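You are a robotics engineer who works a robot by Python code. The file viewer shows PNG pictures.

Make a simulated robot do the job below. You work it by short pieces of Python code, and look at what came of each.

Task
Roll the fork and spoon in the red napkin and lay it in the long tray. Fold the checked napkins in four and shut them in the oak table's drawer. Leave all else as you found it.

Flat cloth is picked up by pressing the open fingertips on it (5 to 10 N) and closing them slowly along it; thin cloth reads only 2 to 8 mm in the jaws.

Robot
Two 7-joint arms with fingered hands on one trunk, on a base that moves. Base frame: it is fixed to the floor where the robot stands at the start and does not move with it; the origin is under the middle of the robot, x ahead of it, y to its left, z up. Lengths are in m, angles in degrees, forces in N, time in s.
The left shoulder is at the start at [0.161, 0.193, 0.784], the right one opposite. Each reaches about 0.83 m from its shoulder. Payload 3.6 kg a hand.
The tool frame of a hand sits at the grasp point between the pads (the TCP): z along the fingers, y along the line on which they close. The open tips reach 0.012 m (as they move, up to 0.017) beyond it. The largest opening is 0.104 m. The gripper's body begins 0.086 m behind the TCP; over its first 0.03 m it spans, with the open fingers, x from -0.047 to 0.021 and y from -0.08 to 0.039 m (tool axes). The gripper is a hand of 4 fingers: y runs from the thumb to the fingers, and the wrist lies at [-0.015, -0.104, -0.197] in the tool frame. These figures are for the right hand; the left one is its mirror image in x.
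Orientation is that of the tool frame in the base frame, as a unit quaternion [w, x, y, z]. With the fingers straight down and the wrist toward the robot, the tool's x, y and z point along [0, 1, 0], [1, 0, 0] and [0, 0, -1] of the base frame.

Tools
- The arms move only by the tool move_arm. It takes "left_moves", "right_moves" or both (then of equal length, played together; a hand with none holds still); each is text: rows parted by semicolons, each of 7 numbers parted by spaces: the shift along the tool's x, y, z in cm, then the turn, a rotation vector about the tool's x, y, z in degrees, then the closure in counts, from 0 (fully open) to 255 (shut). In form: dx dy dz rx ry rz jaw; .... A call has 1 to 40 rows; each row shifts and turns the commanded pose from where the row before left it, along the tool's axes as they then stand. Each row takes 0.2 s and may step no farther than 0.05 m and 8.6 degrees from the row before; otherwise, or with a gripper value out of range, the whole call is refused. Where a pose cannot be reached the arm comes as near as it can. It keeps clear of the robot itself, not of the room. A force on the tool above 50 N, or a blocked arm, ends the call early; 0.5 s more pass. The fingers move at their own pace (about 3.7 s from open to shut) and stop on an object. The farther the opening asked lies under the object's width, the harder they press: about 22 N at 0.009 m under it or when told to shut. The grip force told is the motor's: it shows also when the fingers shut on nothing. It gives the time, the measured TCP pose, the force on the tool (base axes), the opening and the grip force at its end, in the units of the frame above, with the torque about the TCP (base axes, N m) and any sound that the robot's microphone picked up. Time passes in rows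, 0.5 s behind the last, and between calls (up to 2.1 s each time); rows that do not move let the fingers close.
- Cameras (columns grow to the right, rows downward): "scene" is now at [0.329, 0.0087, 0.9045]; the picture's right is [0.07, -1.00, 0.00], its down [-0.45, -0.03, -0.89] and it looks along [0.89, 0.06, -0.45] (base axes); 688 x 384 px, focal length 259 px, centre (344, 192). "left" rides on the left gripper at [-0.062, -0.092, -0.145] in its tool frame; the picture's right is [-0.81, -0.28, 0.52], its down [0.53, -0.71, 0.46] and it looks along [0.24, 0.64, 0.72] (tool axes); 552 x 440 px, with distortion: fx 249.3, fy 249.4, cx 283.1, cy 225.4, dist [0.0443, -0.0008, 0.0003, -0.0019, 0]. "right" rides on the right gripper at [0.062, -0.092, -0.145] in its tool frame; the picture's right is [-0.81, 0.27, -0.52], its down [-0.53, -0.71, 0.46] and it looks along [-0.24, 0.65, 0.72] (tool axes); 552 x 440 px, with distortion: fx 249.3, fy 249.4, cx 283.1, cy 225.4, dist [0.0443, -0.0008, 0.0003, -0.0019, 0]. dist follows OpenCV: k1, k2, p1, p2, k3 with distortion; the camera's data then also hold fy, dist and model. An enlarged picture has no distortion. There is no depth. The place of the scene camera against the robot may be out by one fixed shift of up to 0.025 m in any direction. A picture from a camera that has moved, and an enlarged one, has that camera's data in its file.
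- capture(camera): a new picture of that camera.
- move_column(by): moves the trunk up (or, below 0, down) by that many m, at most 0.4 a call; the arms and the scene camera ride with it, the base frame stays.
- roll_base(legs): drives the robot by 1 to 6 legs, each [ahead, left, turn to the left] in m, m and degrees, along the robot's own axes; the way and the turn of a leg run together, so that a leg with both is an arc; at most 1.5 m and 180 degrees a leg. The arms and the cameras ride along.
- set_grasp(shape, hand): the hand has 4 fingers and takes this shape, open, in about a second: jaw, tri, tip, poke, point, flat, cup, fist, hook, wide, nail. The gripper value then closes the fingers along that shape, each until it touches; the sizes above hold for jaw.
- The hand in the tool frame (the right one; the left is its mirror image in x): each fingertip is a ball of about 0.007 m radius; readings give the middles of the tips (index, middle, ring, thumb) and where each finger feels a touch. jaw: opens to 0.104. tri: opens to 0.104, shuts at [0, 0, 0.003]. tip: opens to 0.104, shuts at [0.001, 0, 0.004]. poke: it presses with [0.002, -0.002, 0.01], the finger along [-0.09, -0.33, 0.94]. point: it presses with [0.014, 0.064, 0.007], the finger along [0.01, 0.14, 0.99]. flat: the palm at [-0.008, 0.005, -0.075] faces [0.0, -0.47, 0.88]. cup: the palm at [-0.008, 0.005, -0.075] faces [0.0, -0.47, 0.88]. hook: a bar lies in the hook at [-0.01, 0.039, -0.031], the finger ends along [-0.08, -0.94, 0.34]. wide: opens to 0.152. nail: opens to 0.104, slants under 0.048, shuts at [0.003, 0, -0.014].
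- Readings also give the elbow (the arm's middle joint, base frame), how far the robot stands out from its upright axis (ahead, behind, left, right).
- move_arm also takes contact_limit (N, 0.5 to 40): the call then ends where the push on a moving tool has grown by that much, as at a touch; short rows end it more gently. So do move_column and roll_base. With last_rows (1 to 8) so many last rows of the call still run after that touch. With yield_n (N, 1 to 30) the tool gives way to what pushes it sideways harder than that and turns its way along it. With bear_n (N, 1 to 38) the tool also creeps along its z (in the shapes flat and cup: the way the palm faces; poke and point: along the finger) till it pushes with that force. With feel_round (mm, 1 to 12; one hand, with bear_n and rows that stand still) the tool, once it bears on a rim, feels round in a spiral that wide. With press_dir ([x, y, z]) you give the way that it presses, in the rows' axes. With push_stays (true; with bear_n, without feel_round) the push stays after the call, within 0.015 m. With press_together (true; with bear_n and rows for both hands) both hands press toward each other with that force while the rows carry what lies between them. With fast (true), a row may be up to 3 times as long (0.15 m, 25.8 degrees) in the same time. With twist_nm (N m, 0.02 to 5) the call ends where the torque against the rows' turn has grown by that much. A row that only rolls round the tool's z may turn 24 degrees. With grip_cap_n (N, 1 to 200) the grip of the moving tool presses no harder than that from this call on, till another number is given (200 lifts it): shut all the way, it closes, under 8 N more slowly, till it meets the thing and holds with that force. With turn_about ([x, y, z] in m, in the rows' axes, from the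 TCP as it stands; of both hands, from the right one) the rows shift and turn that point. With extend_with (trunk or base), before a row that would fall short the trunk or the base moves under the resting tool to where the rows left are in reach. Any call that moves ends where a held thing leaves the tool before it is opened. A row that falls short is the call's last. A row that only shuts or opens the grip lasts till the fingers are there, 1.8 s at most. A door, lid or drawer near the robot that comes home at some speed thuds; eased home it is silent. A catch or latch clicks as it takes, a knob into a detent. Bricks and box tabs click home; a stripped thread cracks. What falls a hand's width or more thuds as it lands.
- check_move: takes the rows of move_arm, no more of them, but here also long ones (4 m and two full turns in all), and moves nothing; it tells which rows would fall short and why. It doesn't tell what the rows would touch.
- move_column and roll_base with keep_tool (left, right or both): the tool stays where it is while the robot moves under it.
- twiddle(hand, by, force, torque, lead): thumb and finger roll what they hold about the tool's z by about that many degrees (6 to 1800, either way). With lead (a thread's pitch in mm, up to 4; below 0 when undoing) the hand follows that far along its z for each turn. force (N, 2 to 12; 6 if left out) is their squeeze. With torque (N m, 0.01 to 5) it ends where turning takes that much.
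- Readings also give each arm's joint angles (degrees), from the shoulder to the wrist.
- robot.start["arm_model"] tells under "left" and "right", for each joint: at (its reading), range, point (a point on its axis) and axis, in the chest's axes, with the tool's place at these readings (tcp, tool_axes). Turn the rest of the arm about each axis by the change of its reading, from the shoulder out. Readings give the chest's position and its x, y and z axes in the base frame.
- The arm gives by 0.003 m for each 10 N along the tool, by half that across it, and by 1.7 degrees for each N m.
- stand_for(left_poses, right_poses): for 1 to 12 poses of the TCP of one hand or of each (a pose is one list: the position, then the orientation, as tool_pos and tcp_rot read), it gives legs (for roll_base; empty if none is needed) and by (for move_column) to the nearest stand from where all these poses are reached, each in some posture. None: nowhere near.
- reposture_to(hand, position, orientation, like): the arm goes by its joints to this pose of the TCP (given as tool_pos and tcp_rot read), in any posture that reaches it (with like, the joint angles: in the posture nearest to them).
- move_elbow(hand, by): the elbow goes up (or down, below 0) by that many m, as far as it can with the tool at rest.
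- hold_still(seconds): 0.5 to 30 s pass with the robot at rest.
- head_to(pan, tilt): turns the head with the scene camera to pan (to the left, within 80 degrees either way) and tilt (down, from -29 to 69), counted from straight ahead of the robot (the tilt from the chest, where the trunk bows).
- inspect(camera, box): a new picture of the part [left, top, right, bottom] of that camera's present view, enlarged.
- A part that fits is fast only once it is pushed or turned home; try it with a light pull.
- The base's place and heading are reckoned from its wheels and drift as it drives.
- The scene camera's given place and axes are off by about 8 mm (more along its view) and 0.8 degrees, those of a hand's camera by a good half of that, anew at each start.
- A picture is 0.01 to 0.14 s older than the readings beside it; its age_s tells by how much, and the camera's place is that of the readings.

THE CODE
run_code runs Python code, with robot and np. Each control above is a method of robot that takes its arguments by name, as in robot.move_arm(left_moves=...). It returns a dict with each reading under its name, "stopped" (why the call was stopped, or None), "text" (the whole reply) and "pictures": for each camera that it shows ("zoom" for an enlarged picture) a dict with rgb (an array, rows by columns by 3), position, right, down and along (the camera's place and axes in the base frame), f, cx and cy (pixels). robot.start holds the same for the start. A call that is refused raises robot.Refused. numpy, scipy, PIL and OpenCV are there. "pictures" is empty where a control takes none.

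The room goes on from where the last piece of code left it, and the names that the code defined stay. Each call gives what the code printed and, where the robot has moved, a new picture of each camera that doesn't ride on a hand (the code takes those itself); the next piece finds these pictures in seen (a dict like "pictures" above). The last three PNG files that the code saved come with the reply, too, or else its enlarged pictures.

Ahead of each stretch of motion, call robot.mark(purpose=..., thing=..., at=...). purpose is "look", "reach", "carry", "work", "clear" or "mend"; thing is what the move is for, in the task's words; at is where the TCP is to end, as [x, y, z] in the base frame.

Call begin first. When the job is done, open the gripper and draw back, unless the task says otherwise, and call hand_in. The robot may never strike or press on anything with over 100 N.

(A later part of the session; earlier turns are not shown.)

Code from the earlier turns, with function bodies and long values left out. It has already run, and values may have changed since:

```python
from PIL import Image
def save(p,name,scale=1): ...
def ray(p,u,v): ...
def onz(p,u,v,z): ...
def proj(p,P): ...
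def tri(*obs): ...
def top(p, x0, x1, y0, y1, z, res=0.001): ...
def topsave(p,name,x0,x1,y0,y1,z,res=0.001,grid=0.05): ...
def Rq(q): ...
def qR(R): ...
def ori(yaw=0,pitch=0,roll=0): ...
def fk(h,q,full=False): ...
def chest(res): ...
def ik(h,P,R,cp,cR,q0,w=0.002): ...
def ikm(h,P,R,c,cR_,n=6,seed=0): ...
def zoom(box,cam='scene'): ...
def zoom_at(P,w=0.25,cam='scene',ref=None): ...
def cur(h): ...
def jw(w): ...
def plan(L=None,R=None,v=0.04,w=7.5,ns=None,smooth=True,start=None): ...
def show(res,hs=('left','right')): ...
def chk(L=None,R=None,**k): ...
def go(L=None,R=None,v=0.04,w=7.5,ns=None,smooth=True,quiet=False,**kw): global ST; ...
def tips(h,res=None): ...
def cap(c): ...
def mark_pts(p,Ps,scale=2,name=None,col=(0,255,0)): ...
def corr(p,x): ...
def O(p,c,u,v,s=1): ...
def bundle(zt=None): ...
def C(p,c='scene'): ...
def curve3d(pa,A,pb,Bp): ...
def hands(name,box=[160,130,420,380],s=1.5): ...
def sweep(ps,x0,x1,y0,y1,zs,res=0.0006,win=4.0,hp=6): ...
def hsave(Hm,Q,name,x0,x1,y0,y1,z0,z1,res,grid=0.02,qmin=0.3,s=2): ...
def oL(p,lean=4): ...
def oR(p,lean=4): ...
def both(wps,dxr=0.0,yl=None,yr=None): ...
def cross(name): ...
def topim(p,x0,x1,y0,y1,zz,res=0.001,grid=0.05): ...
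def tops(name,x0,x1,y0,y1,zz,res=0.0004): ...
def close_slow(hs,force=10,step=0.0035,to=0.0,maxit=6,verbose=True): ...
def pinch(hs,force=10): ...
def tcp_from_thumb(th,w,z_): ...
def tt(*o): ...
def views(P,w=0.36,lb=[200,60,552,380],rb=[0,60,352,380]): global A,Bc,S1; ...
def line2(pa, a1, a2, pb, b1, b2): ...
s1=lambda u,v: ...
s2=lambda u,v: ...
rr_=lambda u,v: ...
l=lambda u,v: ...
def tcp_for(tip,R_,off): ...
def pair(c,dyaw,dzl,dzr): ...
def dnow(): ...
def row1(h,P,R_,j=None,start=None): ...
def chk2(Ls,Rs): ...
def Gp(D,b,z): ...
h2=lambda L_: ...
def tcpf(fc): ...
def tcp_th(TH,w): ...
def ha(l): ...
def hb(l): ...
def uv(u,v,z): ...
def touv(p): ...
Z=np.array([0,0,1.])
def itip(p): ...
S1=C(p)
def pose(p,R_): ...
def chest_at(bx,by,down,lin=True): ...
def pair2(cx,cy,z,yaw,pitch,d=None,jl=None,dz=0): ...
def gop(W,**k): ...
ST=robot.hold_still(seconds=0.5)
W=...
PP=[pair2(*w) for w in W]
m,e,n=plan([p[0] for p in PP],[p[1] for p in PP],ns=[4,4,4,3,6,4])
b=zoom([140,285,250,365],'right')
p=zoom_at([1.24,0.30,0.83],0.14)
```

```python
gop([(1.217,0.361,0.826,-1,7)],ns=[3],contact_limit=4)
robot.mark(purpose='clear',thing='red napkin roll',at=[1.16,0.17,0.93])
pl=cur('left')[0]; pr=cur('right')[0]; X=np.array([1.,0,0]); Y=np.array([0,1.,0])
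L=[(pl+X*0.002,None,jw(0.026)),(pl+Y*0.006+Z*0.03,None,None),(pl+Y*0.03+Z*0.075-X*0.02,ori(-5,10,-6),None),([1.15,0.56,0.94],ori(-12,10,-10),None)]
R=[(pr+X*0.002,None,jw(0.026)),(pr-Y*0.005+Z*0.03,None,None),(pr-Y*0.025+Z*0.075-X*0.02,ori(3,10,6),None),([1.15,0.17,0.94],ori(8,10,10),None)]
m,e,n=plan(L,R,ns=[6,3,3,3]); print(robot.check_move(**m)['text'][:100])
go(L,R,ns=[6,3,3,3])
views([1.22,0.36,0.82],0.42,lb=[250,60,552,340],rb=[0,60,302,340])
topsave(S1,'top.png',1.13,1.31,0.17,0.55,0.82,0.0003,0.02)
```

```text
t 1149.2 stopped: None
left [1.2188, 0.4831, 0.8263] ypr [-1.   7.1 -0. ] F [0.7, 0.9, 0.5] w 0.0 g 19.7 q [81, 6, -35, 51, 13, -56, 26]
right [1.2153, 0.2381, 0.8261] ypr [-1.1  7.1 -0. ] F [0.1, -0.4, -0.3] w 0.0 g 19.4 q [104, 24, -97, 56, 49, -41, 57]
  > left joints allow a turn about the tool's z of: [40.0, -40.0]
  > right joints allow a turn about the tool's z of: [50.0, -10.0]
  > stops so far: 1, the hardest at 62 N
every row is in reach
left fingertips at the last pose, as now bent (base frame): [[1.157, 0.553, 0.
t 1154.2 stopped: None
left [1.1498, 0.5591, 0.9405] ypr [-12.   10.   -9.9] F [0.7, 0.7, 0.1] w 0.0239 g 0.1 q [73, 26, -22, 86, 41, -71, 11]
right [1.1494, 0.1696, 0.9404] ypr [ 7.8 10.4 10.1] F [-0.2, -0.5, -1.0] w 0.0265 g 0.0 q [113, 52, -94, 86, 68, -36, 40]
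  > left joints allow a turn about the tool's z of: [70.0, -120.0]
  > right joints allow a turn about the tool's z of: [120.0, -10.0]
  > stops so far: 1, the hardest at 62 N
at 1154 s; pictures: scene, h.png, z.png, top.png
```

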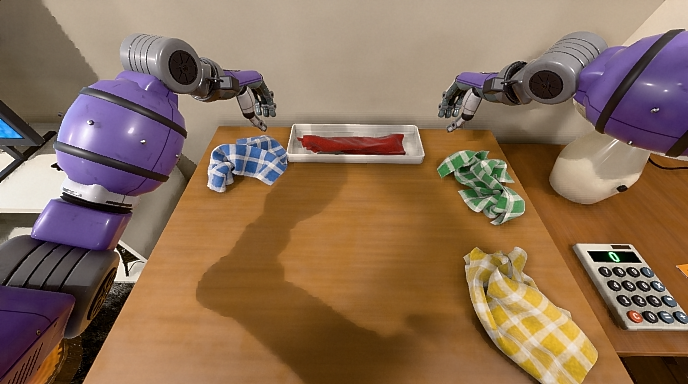

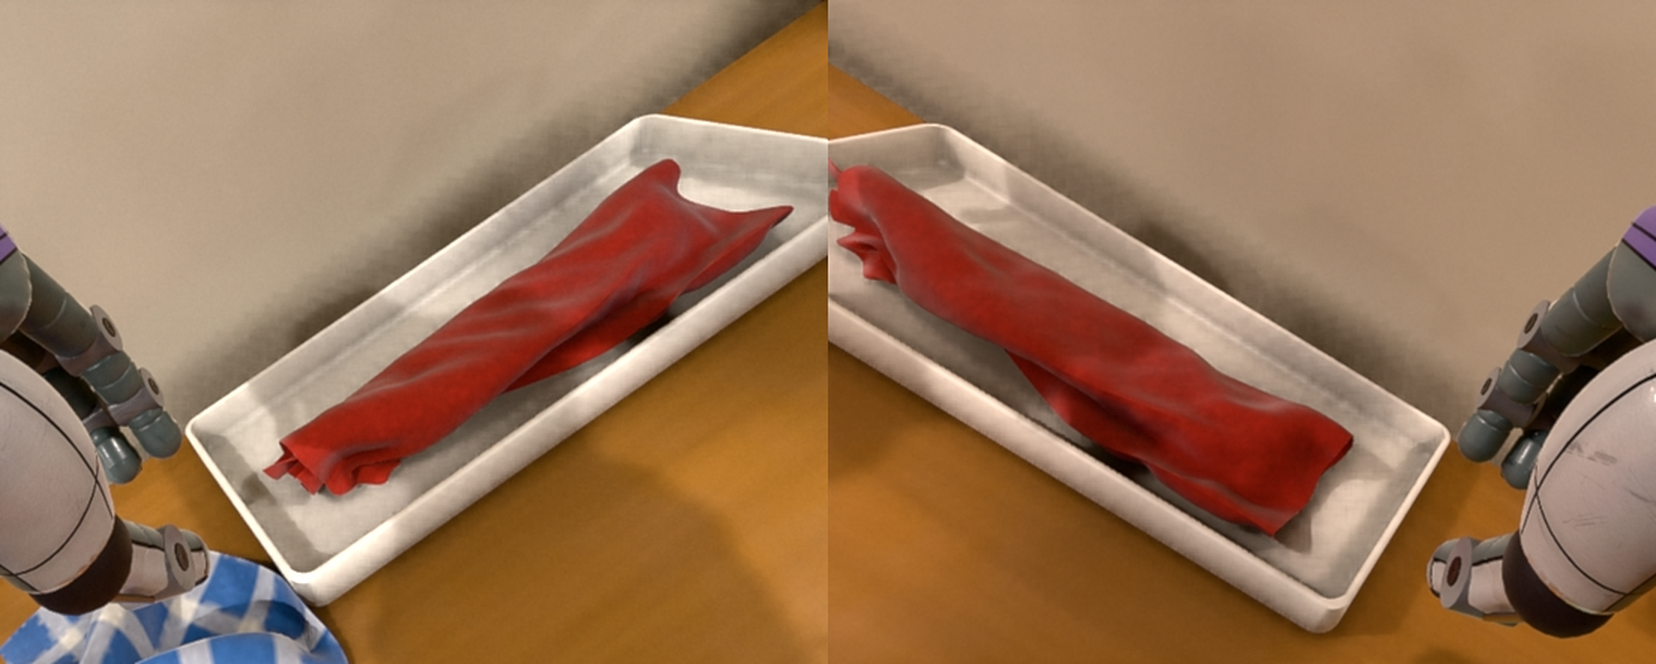

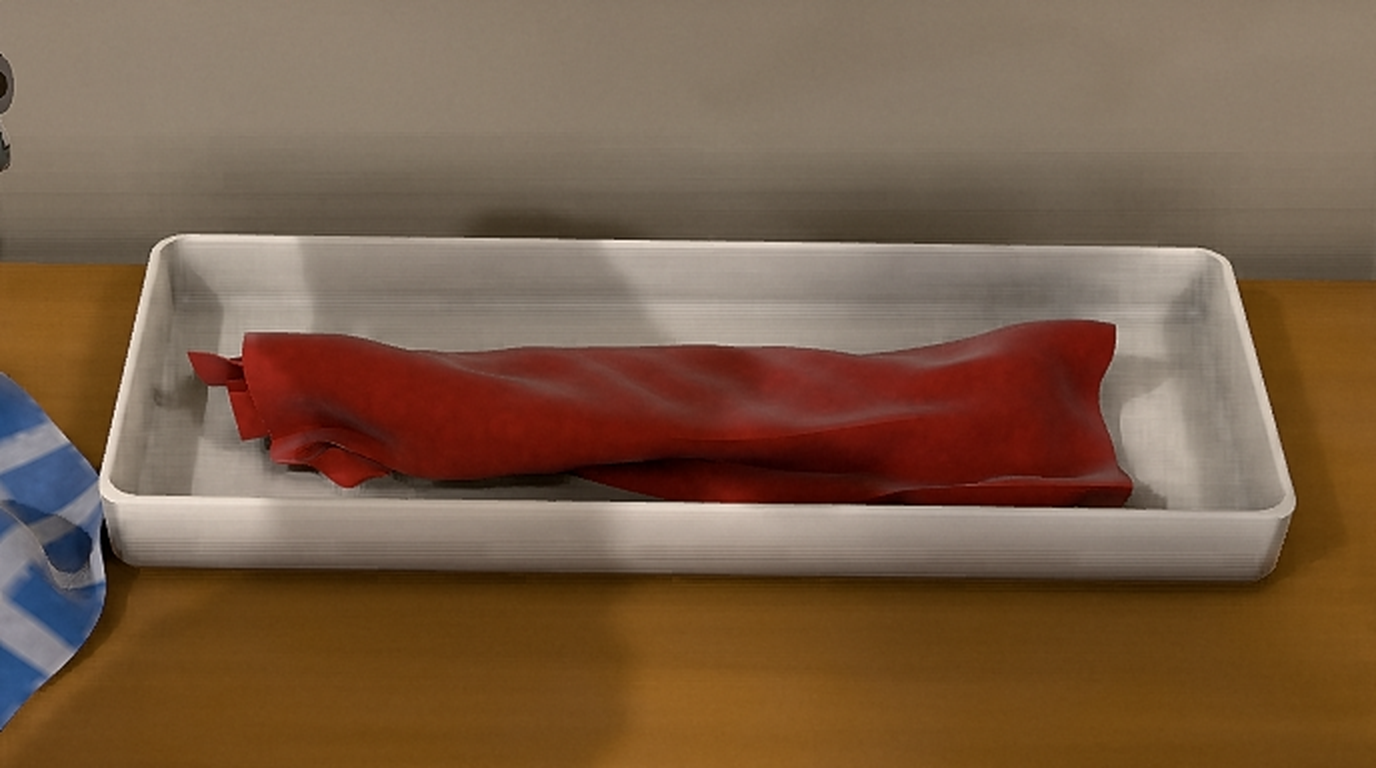

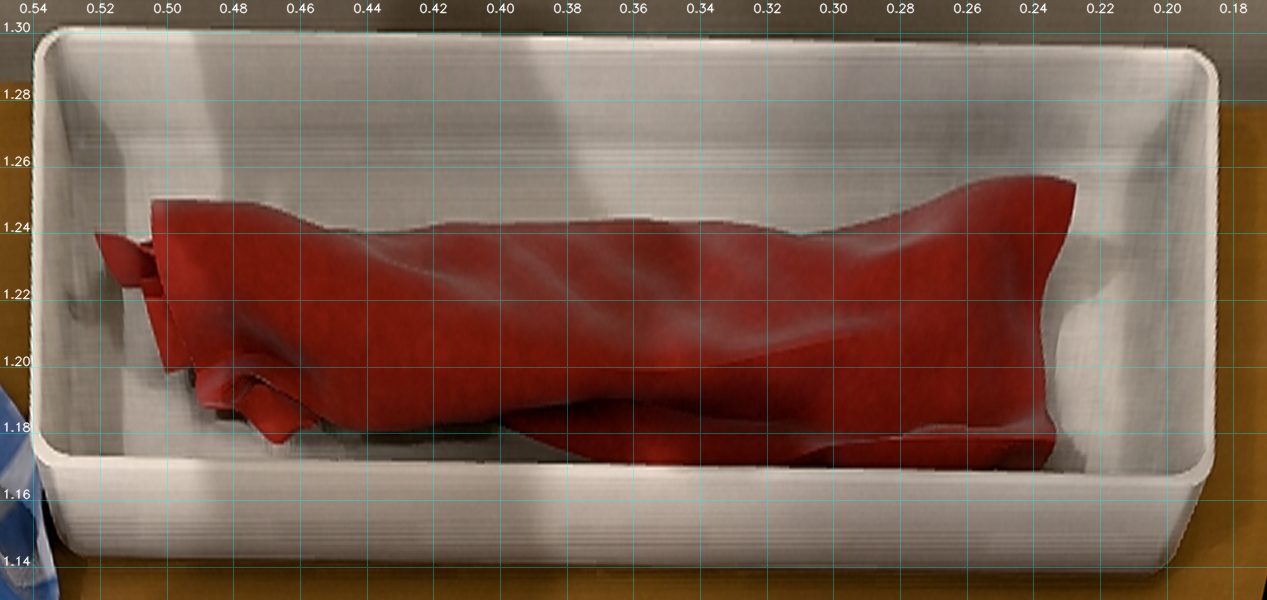

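```python
print(ST['right_elbow'],ST['left_elbow'])
p=zoom_at([1.16,0.65,0.81],0.34); save(p,'blue.png',2); SB=C(p)
p=zoom_at([1.09,0.06,0.81],0.38); save(p,'green.png',2); SG=C(p)
p=zoom([430,230,688,384]); save(p,'yellow.png',2); SY=C(p)
```

```text
[0.768, -0.033, 1.151] [0.774, 0.708, 0.989]
at 1154 s; pictures: blue.png, green.png, yellow.png
```

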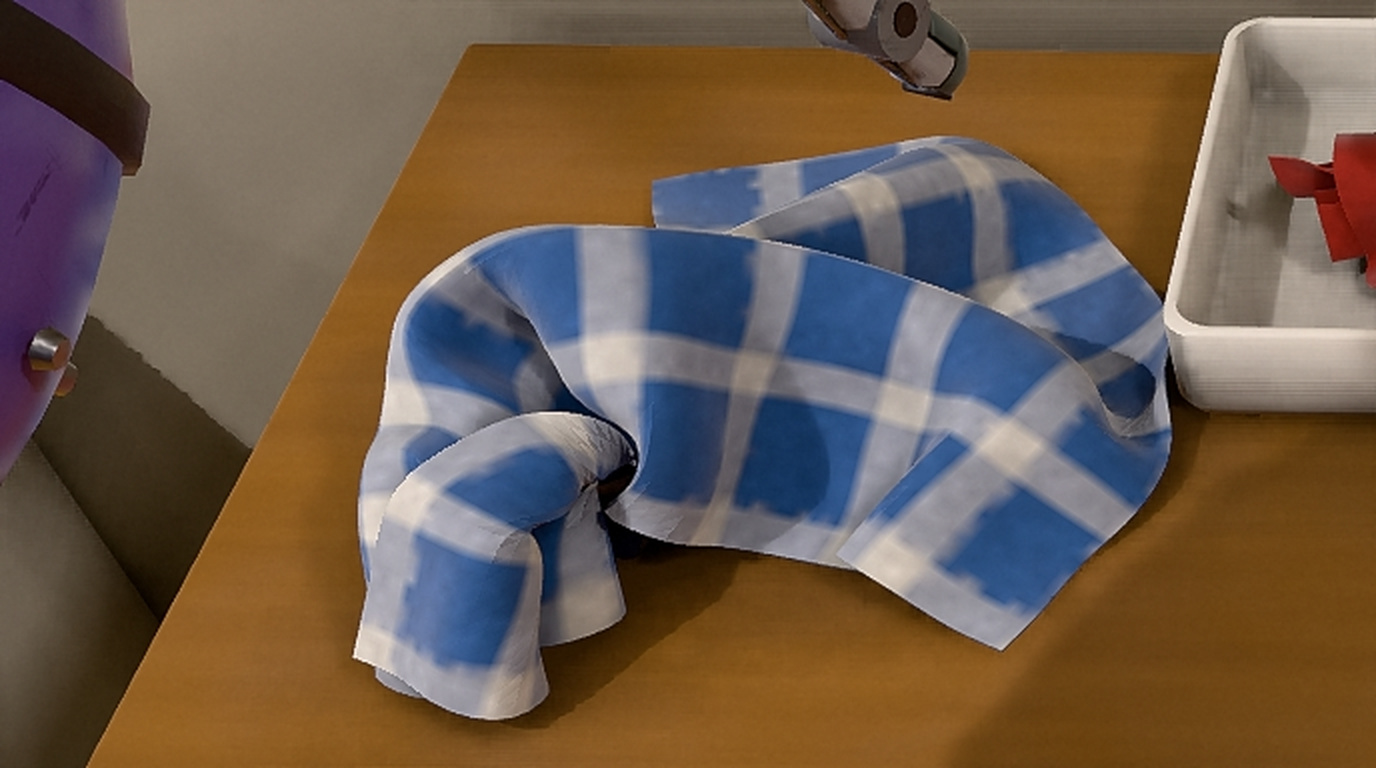

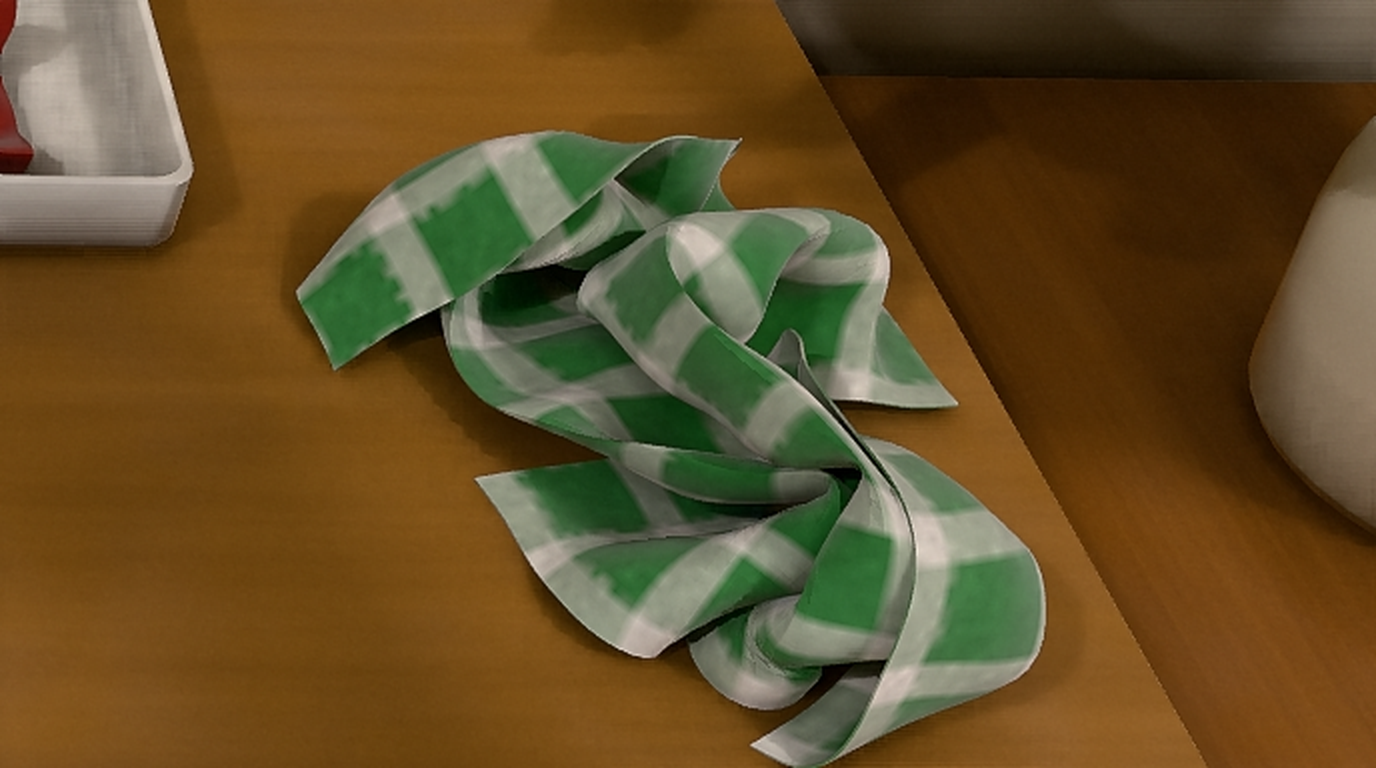

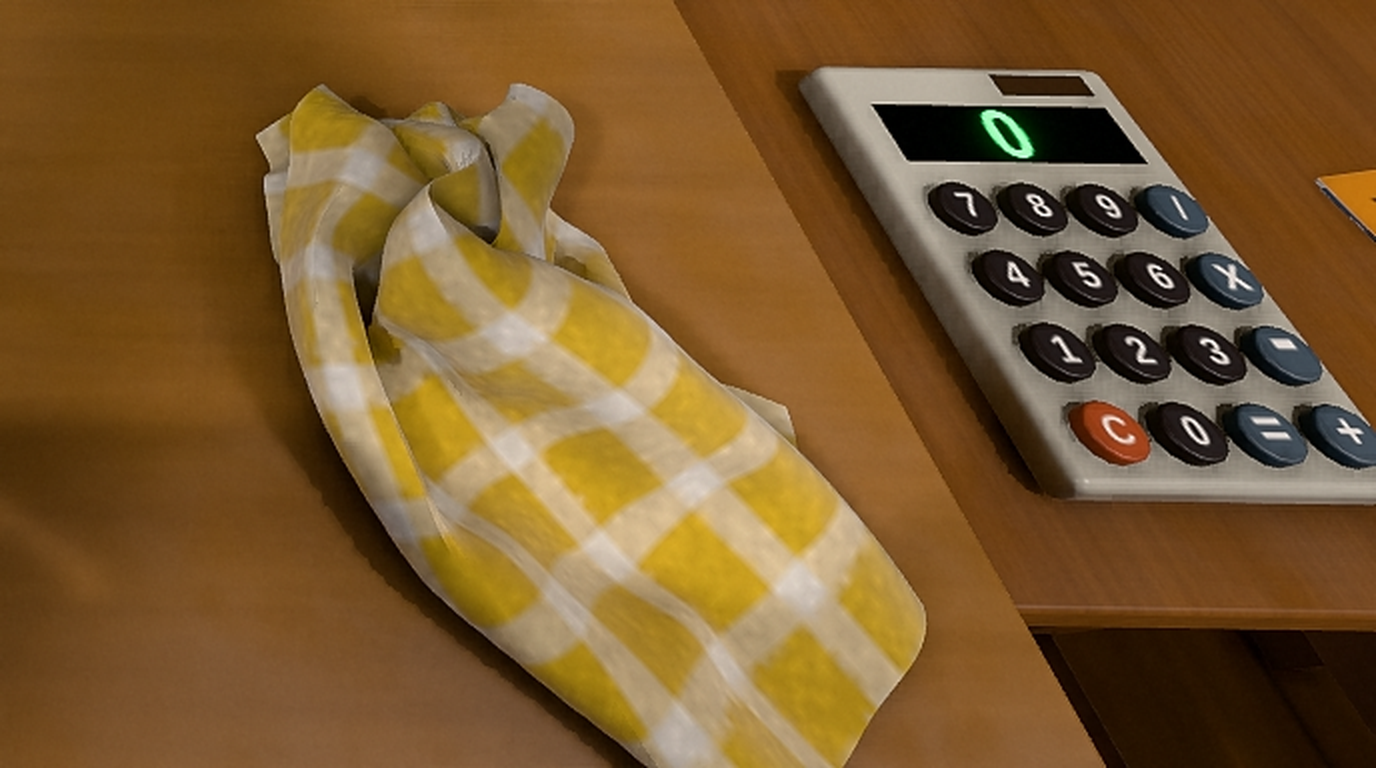

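```python
a=cap('left'); b=cap('right'); LA0=C(a,'left'); RB0=C(b,'right')
im=Image.fromarray(np.hstack([a['rgb'],b['rgb']]).astype('uint8')); im.resize((int(im.width*1.5),int(im.height*1.5)),Image.LANCZOS).save('h.png')
topsave(SB,'tb.png',1.02,1.32,0.50,0.80,0.805,0.0004,0.02)
topsave(SG,'tg.png',0.94,1.28,-0.08,0.22,0.805,0.0004,0.02)
```

```text
at 1154 s; pictures: h.png, tb.png, tg.png
```

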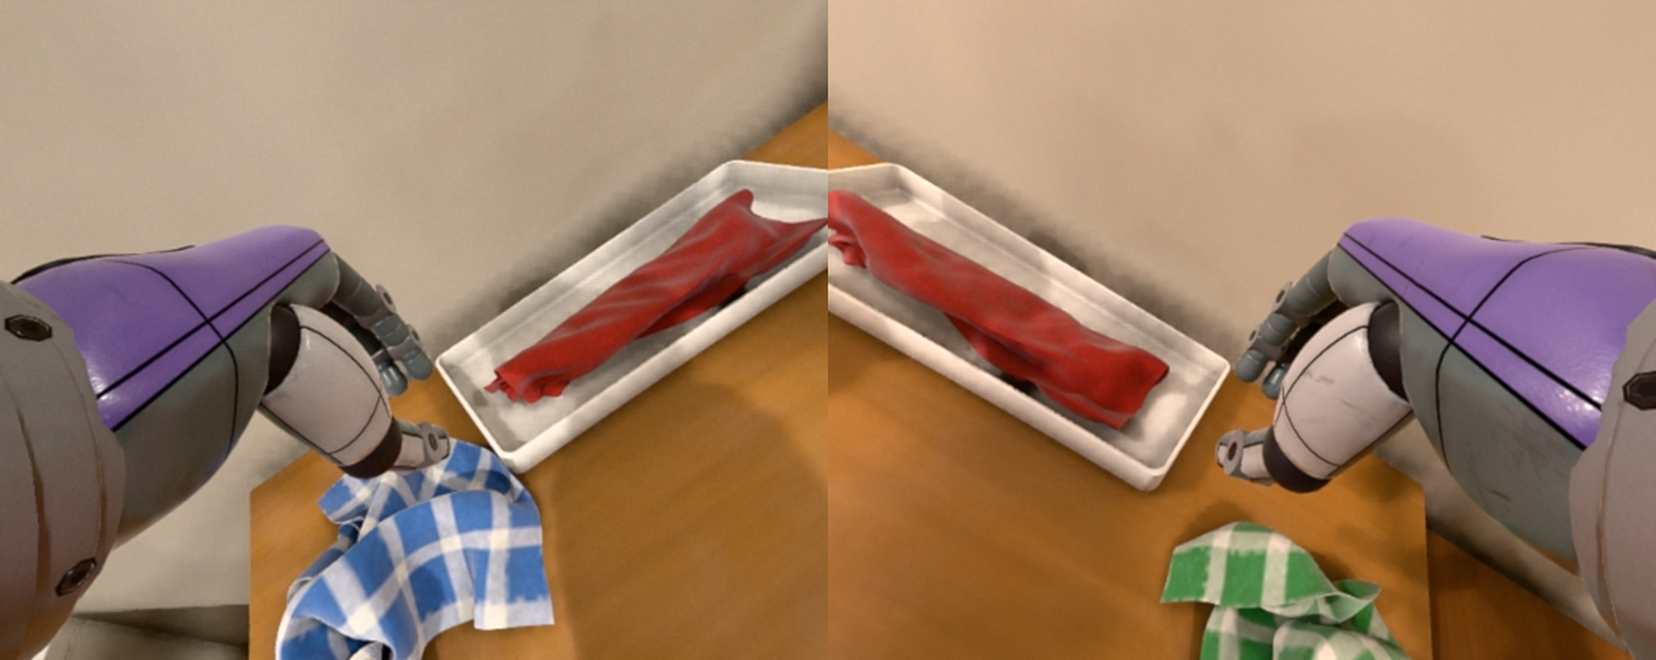

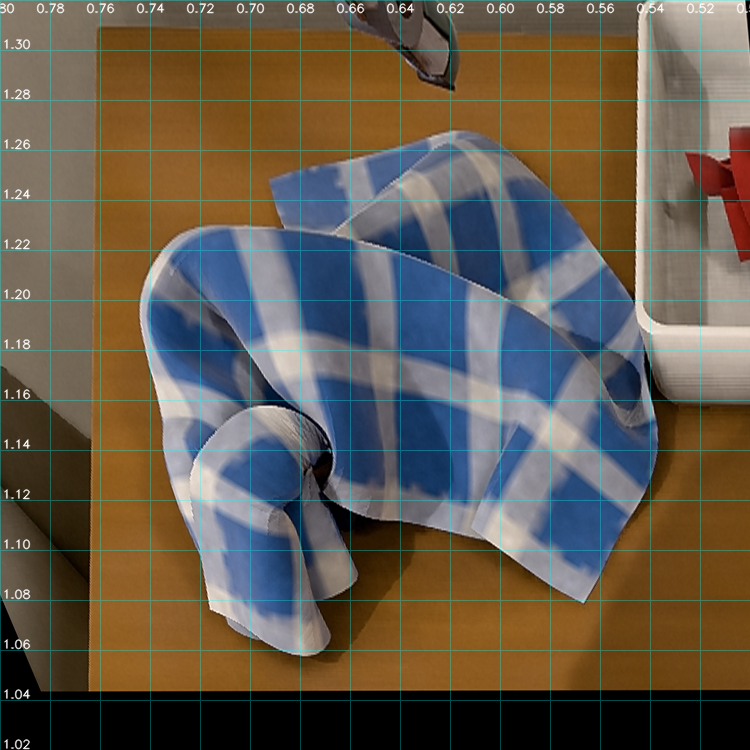

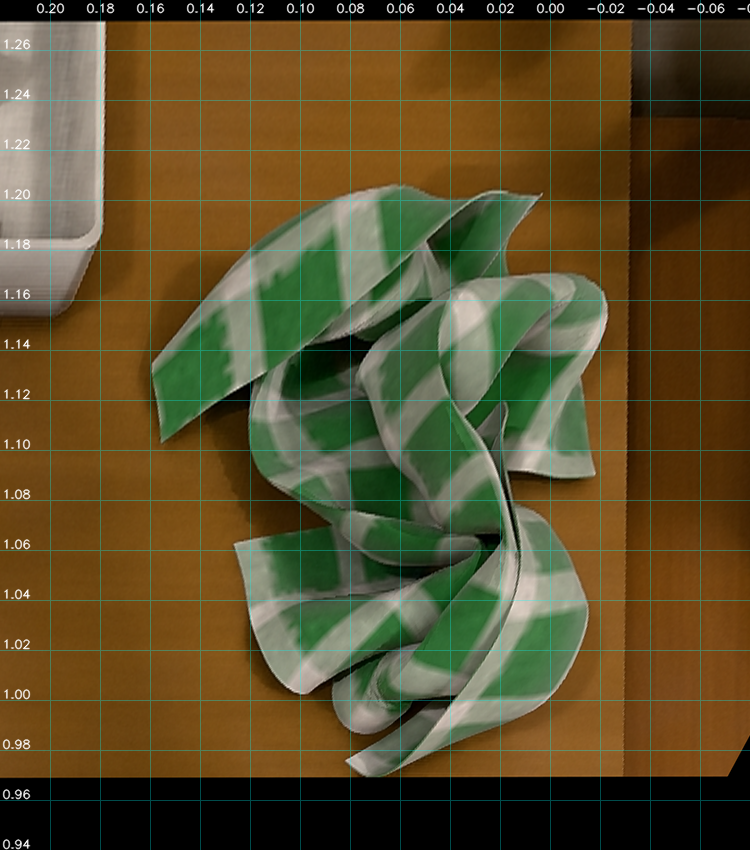

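```python
robot.mark(purpose='reach',thing='blue checked napkin (two corners)',at=[1.05,0.70,0.89])
L=[([1.09,0.65,0.93],ori(-5,8,-6),jw(0.034)),([1.045,0.705,0.895],ori(0,5,-3),jw(0.036))]
R=[([1.07,0.31,0.93],ori(20,8,6),jw(0.036)),([1.02,0.45,0.895],ori(32,3,0),jw(0.04))]
m,e,n=plan(L,R,ns=[5,5]); print(robot.check_move(**m)['text'][:100])
go(L,R,ns=[5,5])
a=zoom([230,170,450,350],'left'); save(a,'a.png',2); A=C(a,'left')
b=zoom([40,100,300,310],'right'); save(b,'b.png',2); Bc=C(b,'right')
```

```text
every row is in reach
left fingertips at the last pose, as now bent (base frame): [[1.066, 0.699, 0.
t 1156.7 stopped: None
left [1.0454, 0.7055, 0.8948] ypr [-0.   4.9 -3.3] F [0.8, 0.1, 0.2] w 0.0336 g 0.1 q [50, 46, -10, 106, 42, -74, 20]
right [1.0187, 0.4501, 0.8954] ypr [32.1  2.7  0.1] F [-0.4, -0.8, -0.4] w 0.0402 g 0.0 q [112, 22, -98, 101, 48, -57, 61]
  > left joints allow a turn about the tool's z of: [170.0, -70.0]
  > right joints allow a turn about the tool's z of: [140.0, -120.0]
  > stops so far: 1, the hardest at 62 N
at 1157 s; pictures: scene, a.png, b.png
```

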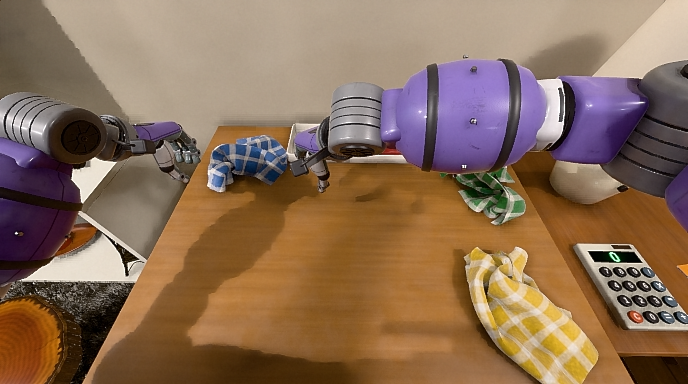

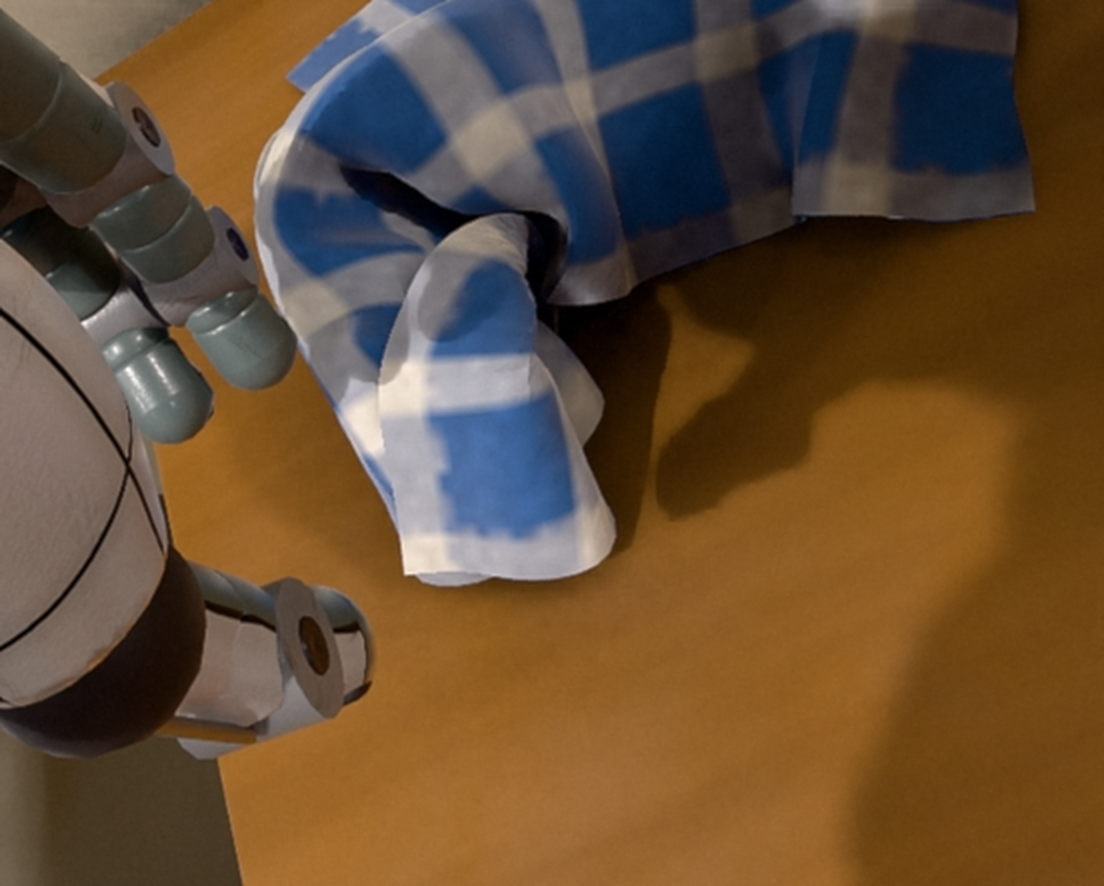

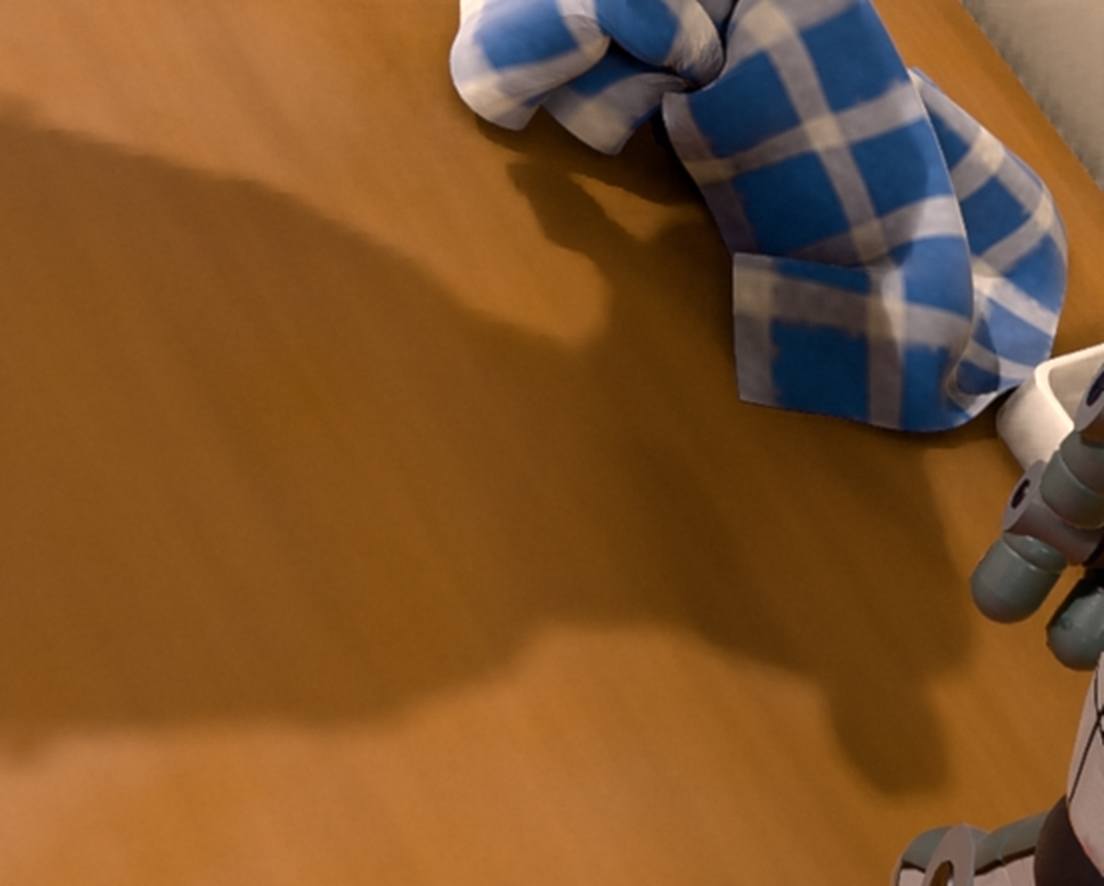

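```python
b2=zoom([80,30,240,160],'right'); save(b2,'b.png',2); B2=C(b2,'right')
print('B corner',tt((A,404/2,574/2),(SB,354/2,657/2)))
print('B cross (1,0)',tt((A,402/2,395/2),(SB,412/2,500/2)))
print('A corner',tt((A,1034/2,211/2),(SB,1002/2,650/2),(Bc,740/2,401/2)))
print('A pleat',tt((A,794/2,215/2),(SB,838/2,553/2),(Bc,735/2,254/2)))
print('A cross(1,1)',tt((SB,1012/2,448/2),(Bc,888/2,320/2)))
print('A side hem cross',tt((SB,1112/2,528/2),(Bc,884/2,426/2)))
print('B second band',tt((A,590/2,540/2),(SB,505/2,695/2)))
```

```text
B corner ([1.0705, 0.7111, 0.8113], [0.0001, 0.0001])
B cross (1,0) ([1.0851, 0.6895, 0.8459], [0.0012, 0.0012])
A corner ([1.0829, 0.5679, 0.7992], [0.0004, 0.0007, 0.0005])
A pleat ([1.0997, 0.6063, 0.8141], [0.0005, 0.0007, 0.0003])
A cross(1,1) ([1.133, 0.5711, 0.8171], [0.0002, 0.0002])
A side hem cross ([1.1502, 0.5581, 0.7705], [0.0003, 0.0003])
B second band ([1.0585, 0.6735, 0.8112], [0.0008, 0.0008])
at 1157 s; pictures: b.png
```

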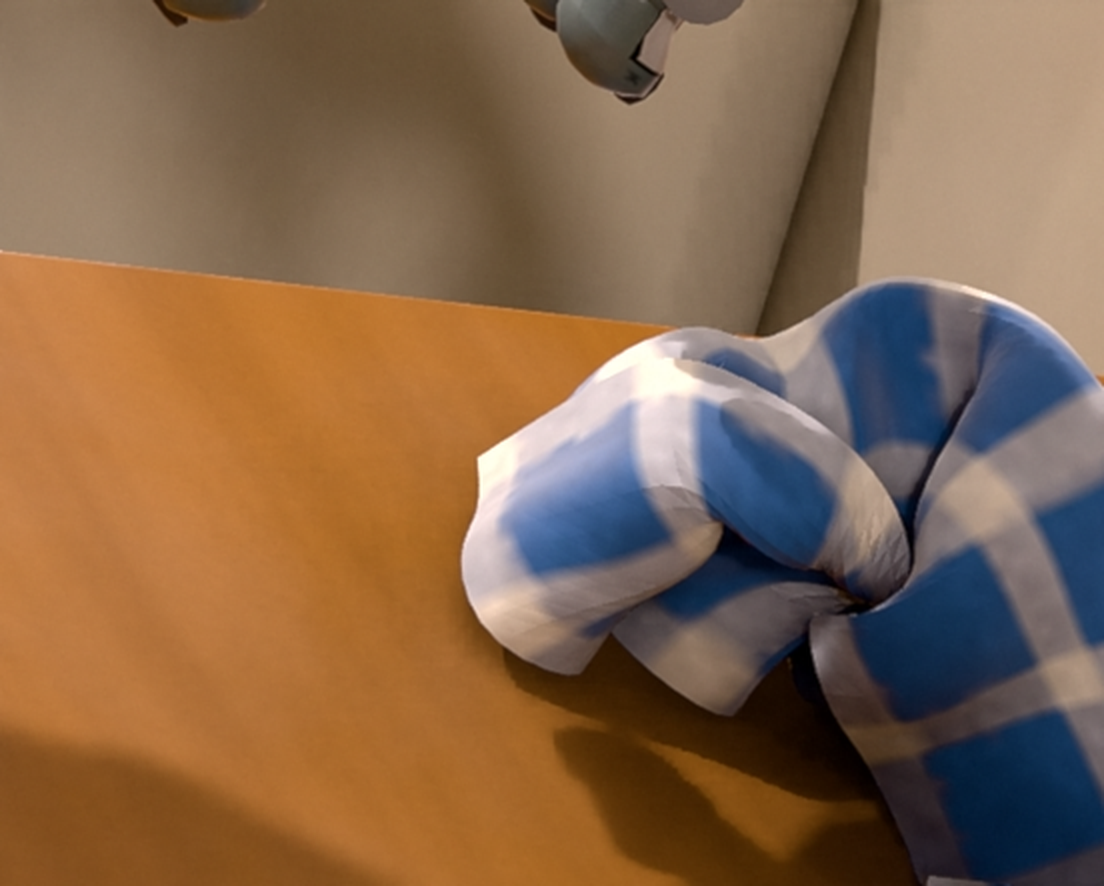

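```python
def dirv(yaw): return np.array([np.cos(np.radians(yaw)),np.sin(np.radians(yaw)),0])
Ac=np.array([1.082,0.568,0.8165]); yw=19
pr=Ac+dirv(yw)*0.026
robot.mark(purpose='reach',thing='blue checked napkin (right corner)',at=pr.tolist())
L=[([1.03,0.77,0.895],ori(-10,5,-10),None),([1.02,0.79,0.89],ori(-15,3,-14),None),(None,None)]
R=[([1.08,0.54,0.865],ori(24,0,0),jw(0.036)),(pr+Z*0.016,ori(yw,0,0),None),(pr,None,None)]
m,e,n=plan(L,R,ns=[4,3,2]); print(robot.check_move(**m)['text'][:100])
go(L,R,ns=[4,3,2])
b=zoom([130,170,350,350],'right'); save(b,'b.png',1.6); Bc=C(b,'right')
a=zoom([300,60,552,300],'left'); save(a,'a.png',1.6); A=C(a,'left')
```

```text
every row is in reach
left fingertips at the last pose, as now bent (base frame): [[1.043, 0.777, 0.
t 1158.7 stopped: None
left [1.0209, 0.7898, 0.8902] ypr [-15.1   2.8 -13.6] F [0.7, 0.6, -0.1] w 0.0336 g 0.0 q [50, 53, -1, 83, 76, -73, -16]
right [1.1061, 0.5763, 0.8168] ypr [19.1 -0.   0. ] F [-0.2, -0.9, -0.1] w 0.0372 g 0.2 q [100, -17, -94, 37, 51, -50, 50]
  > left joints allow a turn about the tool's z of: [60.0, -170.0]
  > right joints allow a turn about the tool's z of: [10.0, -30.0]
  > stops so far: 1, the hardest at 62 N
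at 1159 s; pictures: scene, b.png, a.png
```

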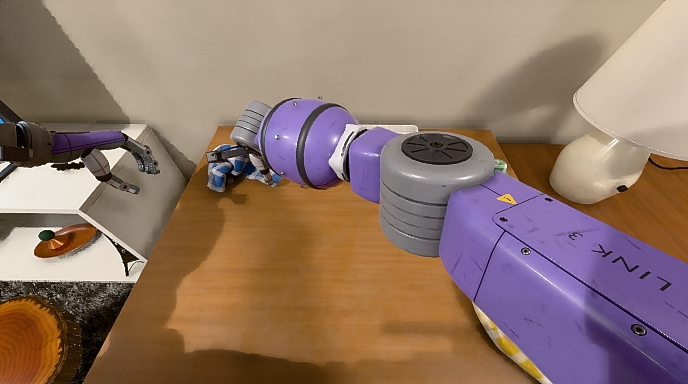

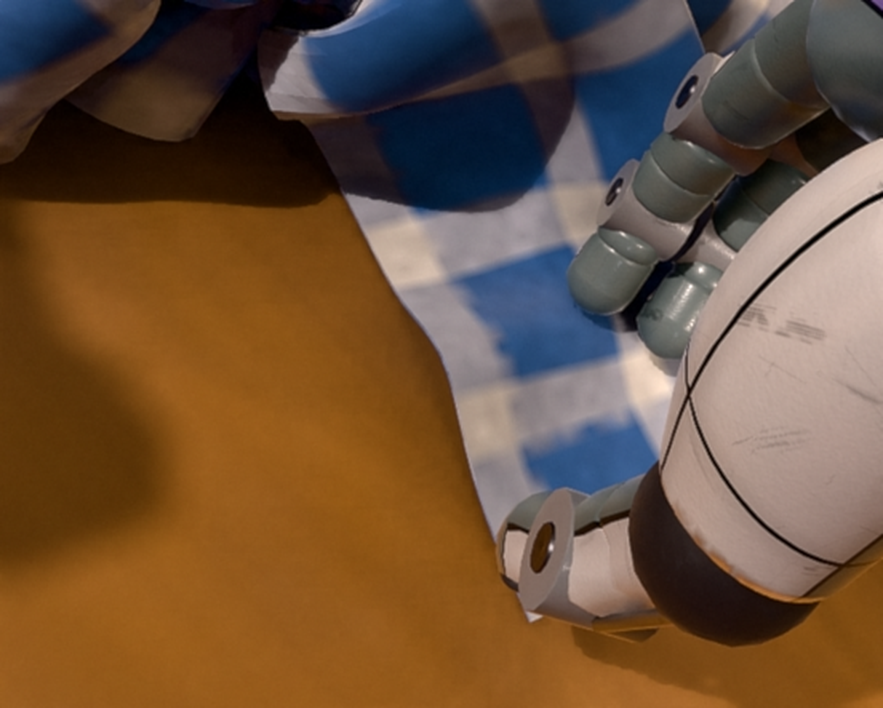

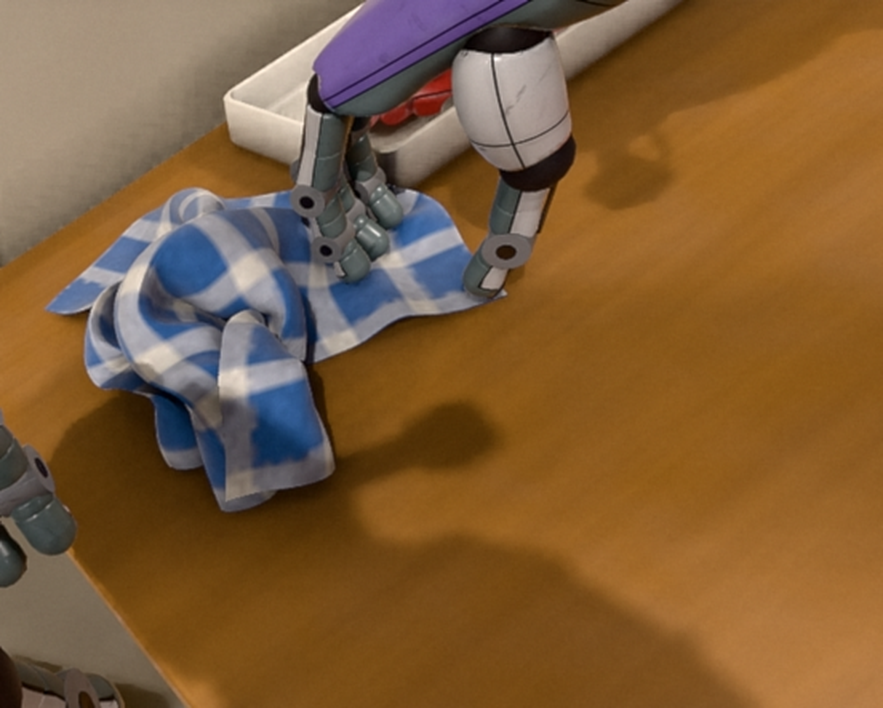

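```python
robot.mark(purpose='work',thing='blue checked napkin (pinch the right corner)',at=pr.tolist())
pinch(['right'],7)
b=zoom([150,200,330,350],'right'); save(b,'b.png',1.4)
pr=cur('right')[0]
robot.mark(purpose='work',thing='blue checked napkin (draw it out)',at=[1.02,0.47,0.835])
go(R=[(pr+Z*0.011,None,255),([1.07,0.545,0.835],ori(24,0,0),None),([1.01,0.48,0.835],ori(32,0,0),None)],ns=[4,4,5],grip_cap_n=20)
a=zoom([290,100,552,340],'left'); save(a,'a.png',1.8); A=C(a,'left')
```

```text
t 1164.4 stopped: None
right [1.1076, 0.5771, 0.8104] ypr [19.1  0.3  0.1] F [1.2, 0.4, 6.5] w 0.0069 g 21.9 q [100, -18, -94, 35, 50, -48, 49]
  > left_mean force: [0.73, 0.5, 0.0]
  > right_mean force: [1.1, -0.61, 6.17]
  > right_touch: [[0.0088, 0.0098, 0.0109], -, -, -]
  > right joints allow a turn about the tool's z of: [10.0, -20.0]
  > stops so far: 1, the hardest at 62 N
[[0.0054, 0.0095, 0.0029], [-0.0114, 0.0069, 0.0018], [-0.0286, 0.0057, -0.0005], [0.0007, -0.0025, -0.0001]]
t 1167.5 stopped: None
right [1.0088, 0.4792, 0.8313] ypr [31.8 -0.4 -0.1] F [-0.1, -0.5, -0.2] w 0.0048 g 20.1 q [99, 16, -93, 93, 41, -60, 57]
  > right joints allow a turn about the tool's z of: [110.0, -100.0]
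  > stops so far: 1, the hardest at 62 N
at 1168 s; pictures: scene, b.png, a.png
```

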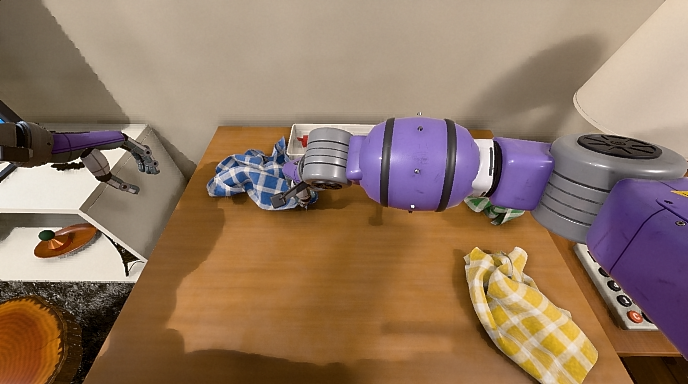

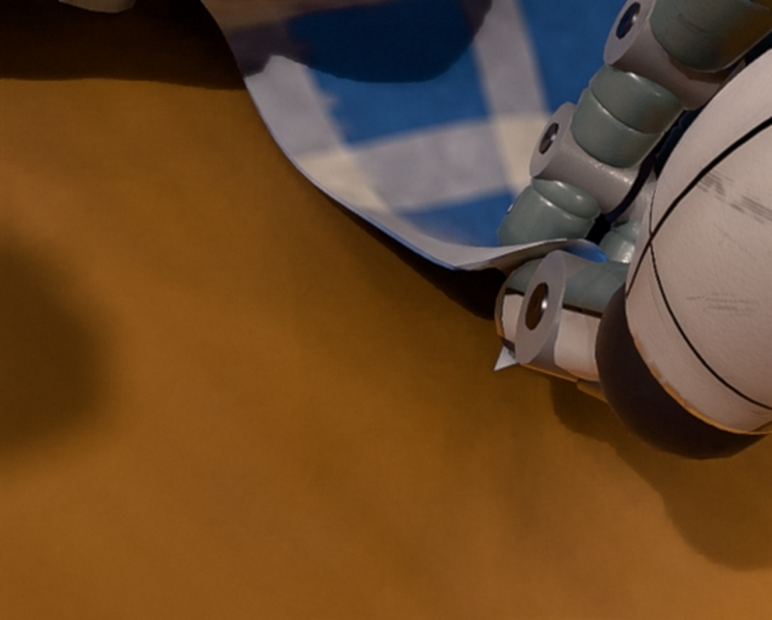

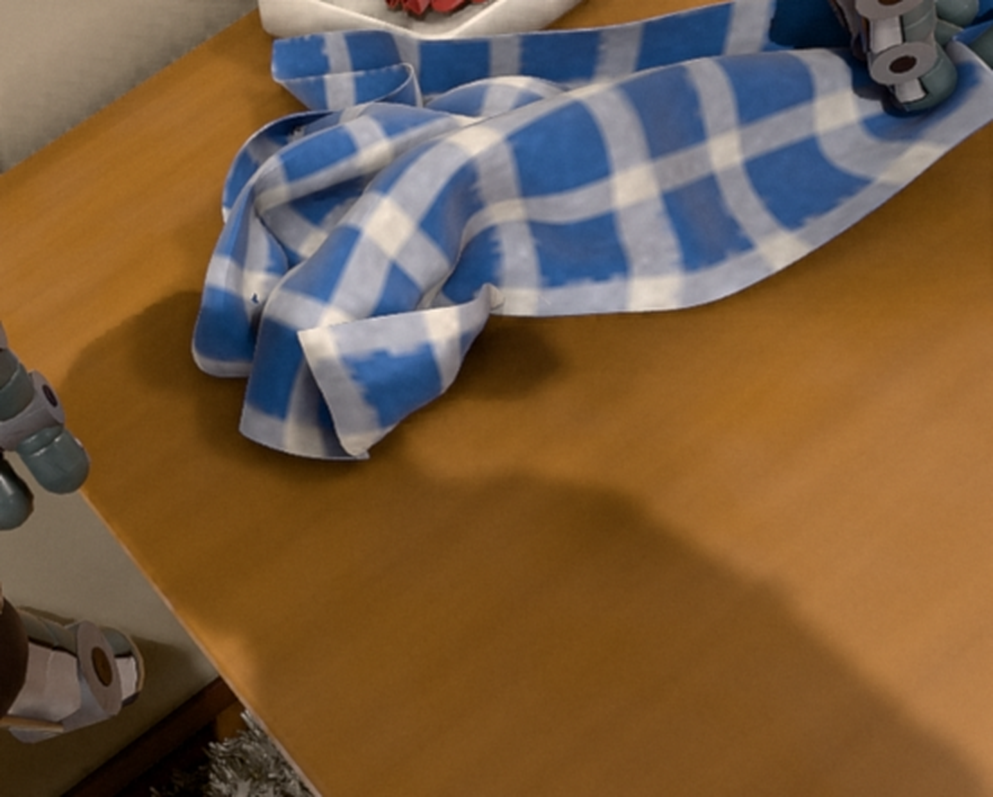

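```python
p=zoom_at([1.08,0.66,0.82],0.22); save(p,'z.png',2); S1=C(p)
b=zoom([60,30,300,220],'right'); save(b,'b.png',2); Bc=C(b,'right')
a=zoom([330,170,470,270],'left'); save(a,'a.png',2); A=C(a,'left')
```

```text
at 1168 s; pictures: z.png, b.png, a.png
```

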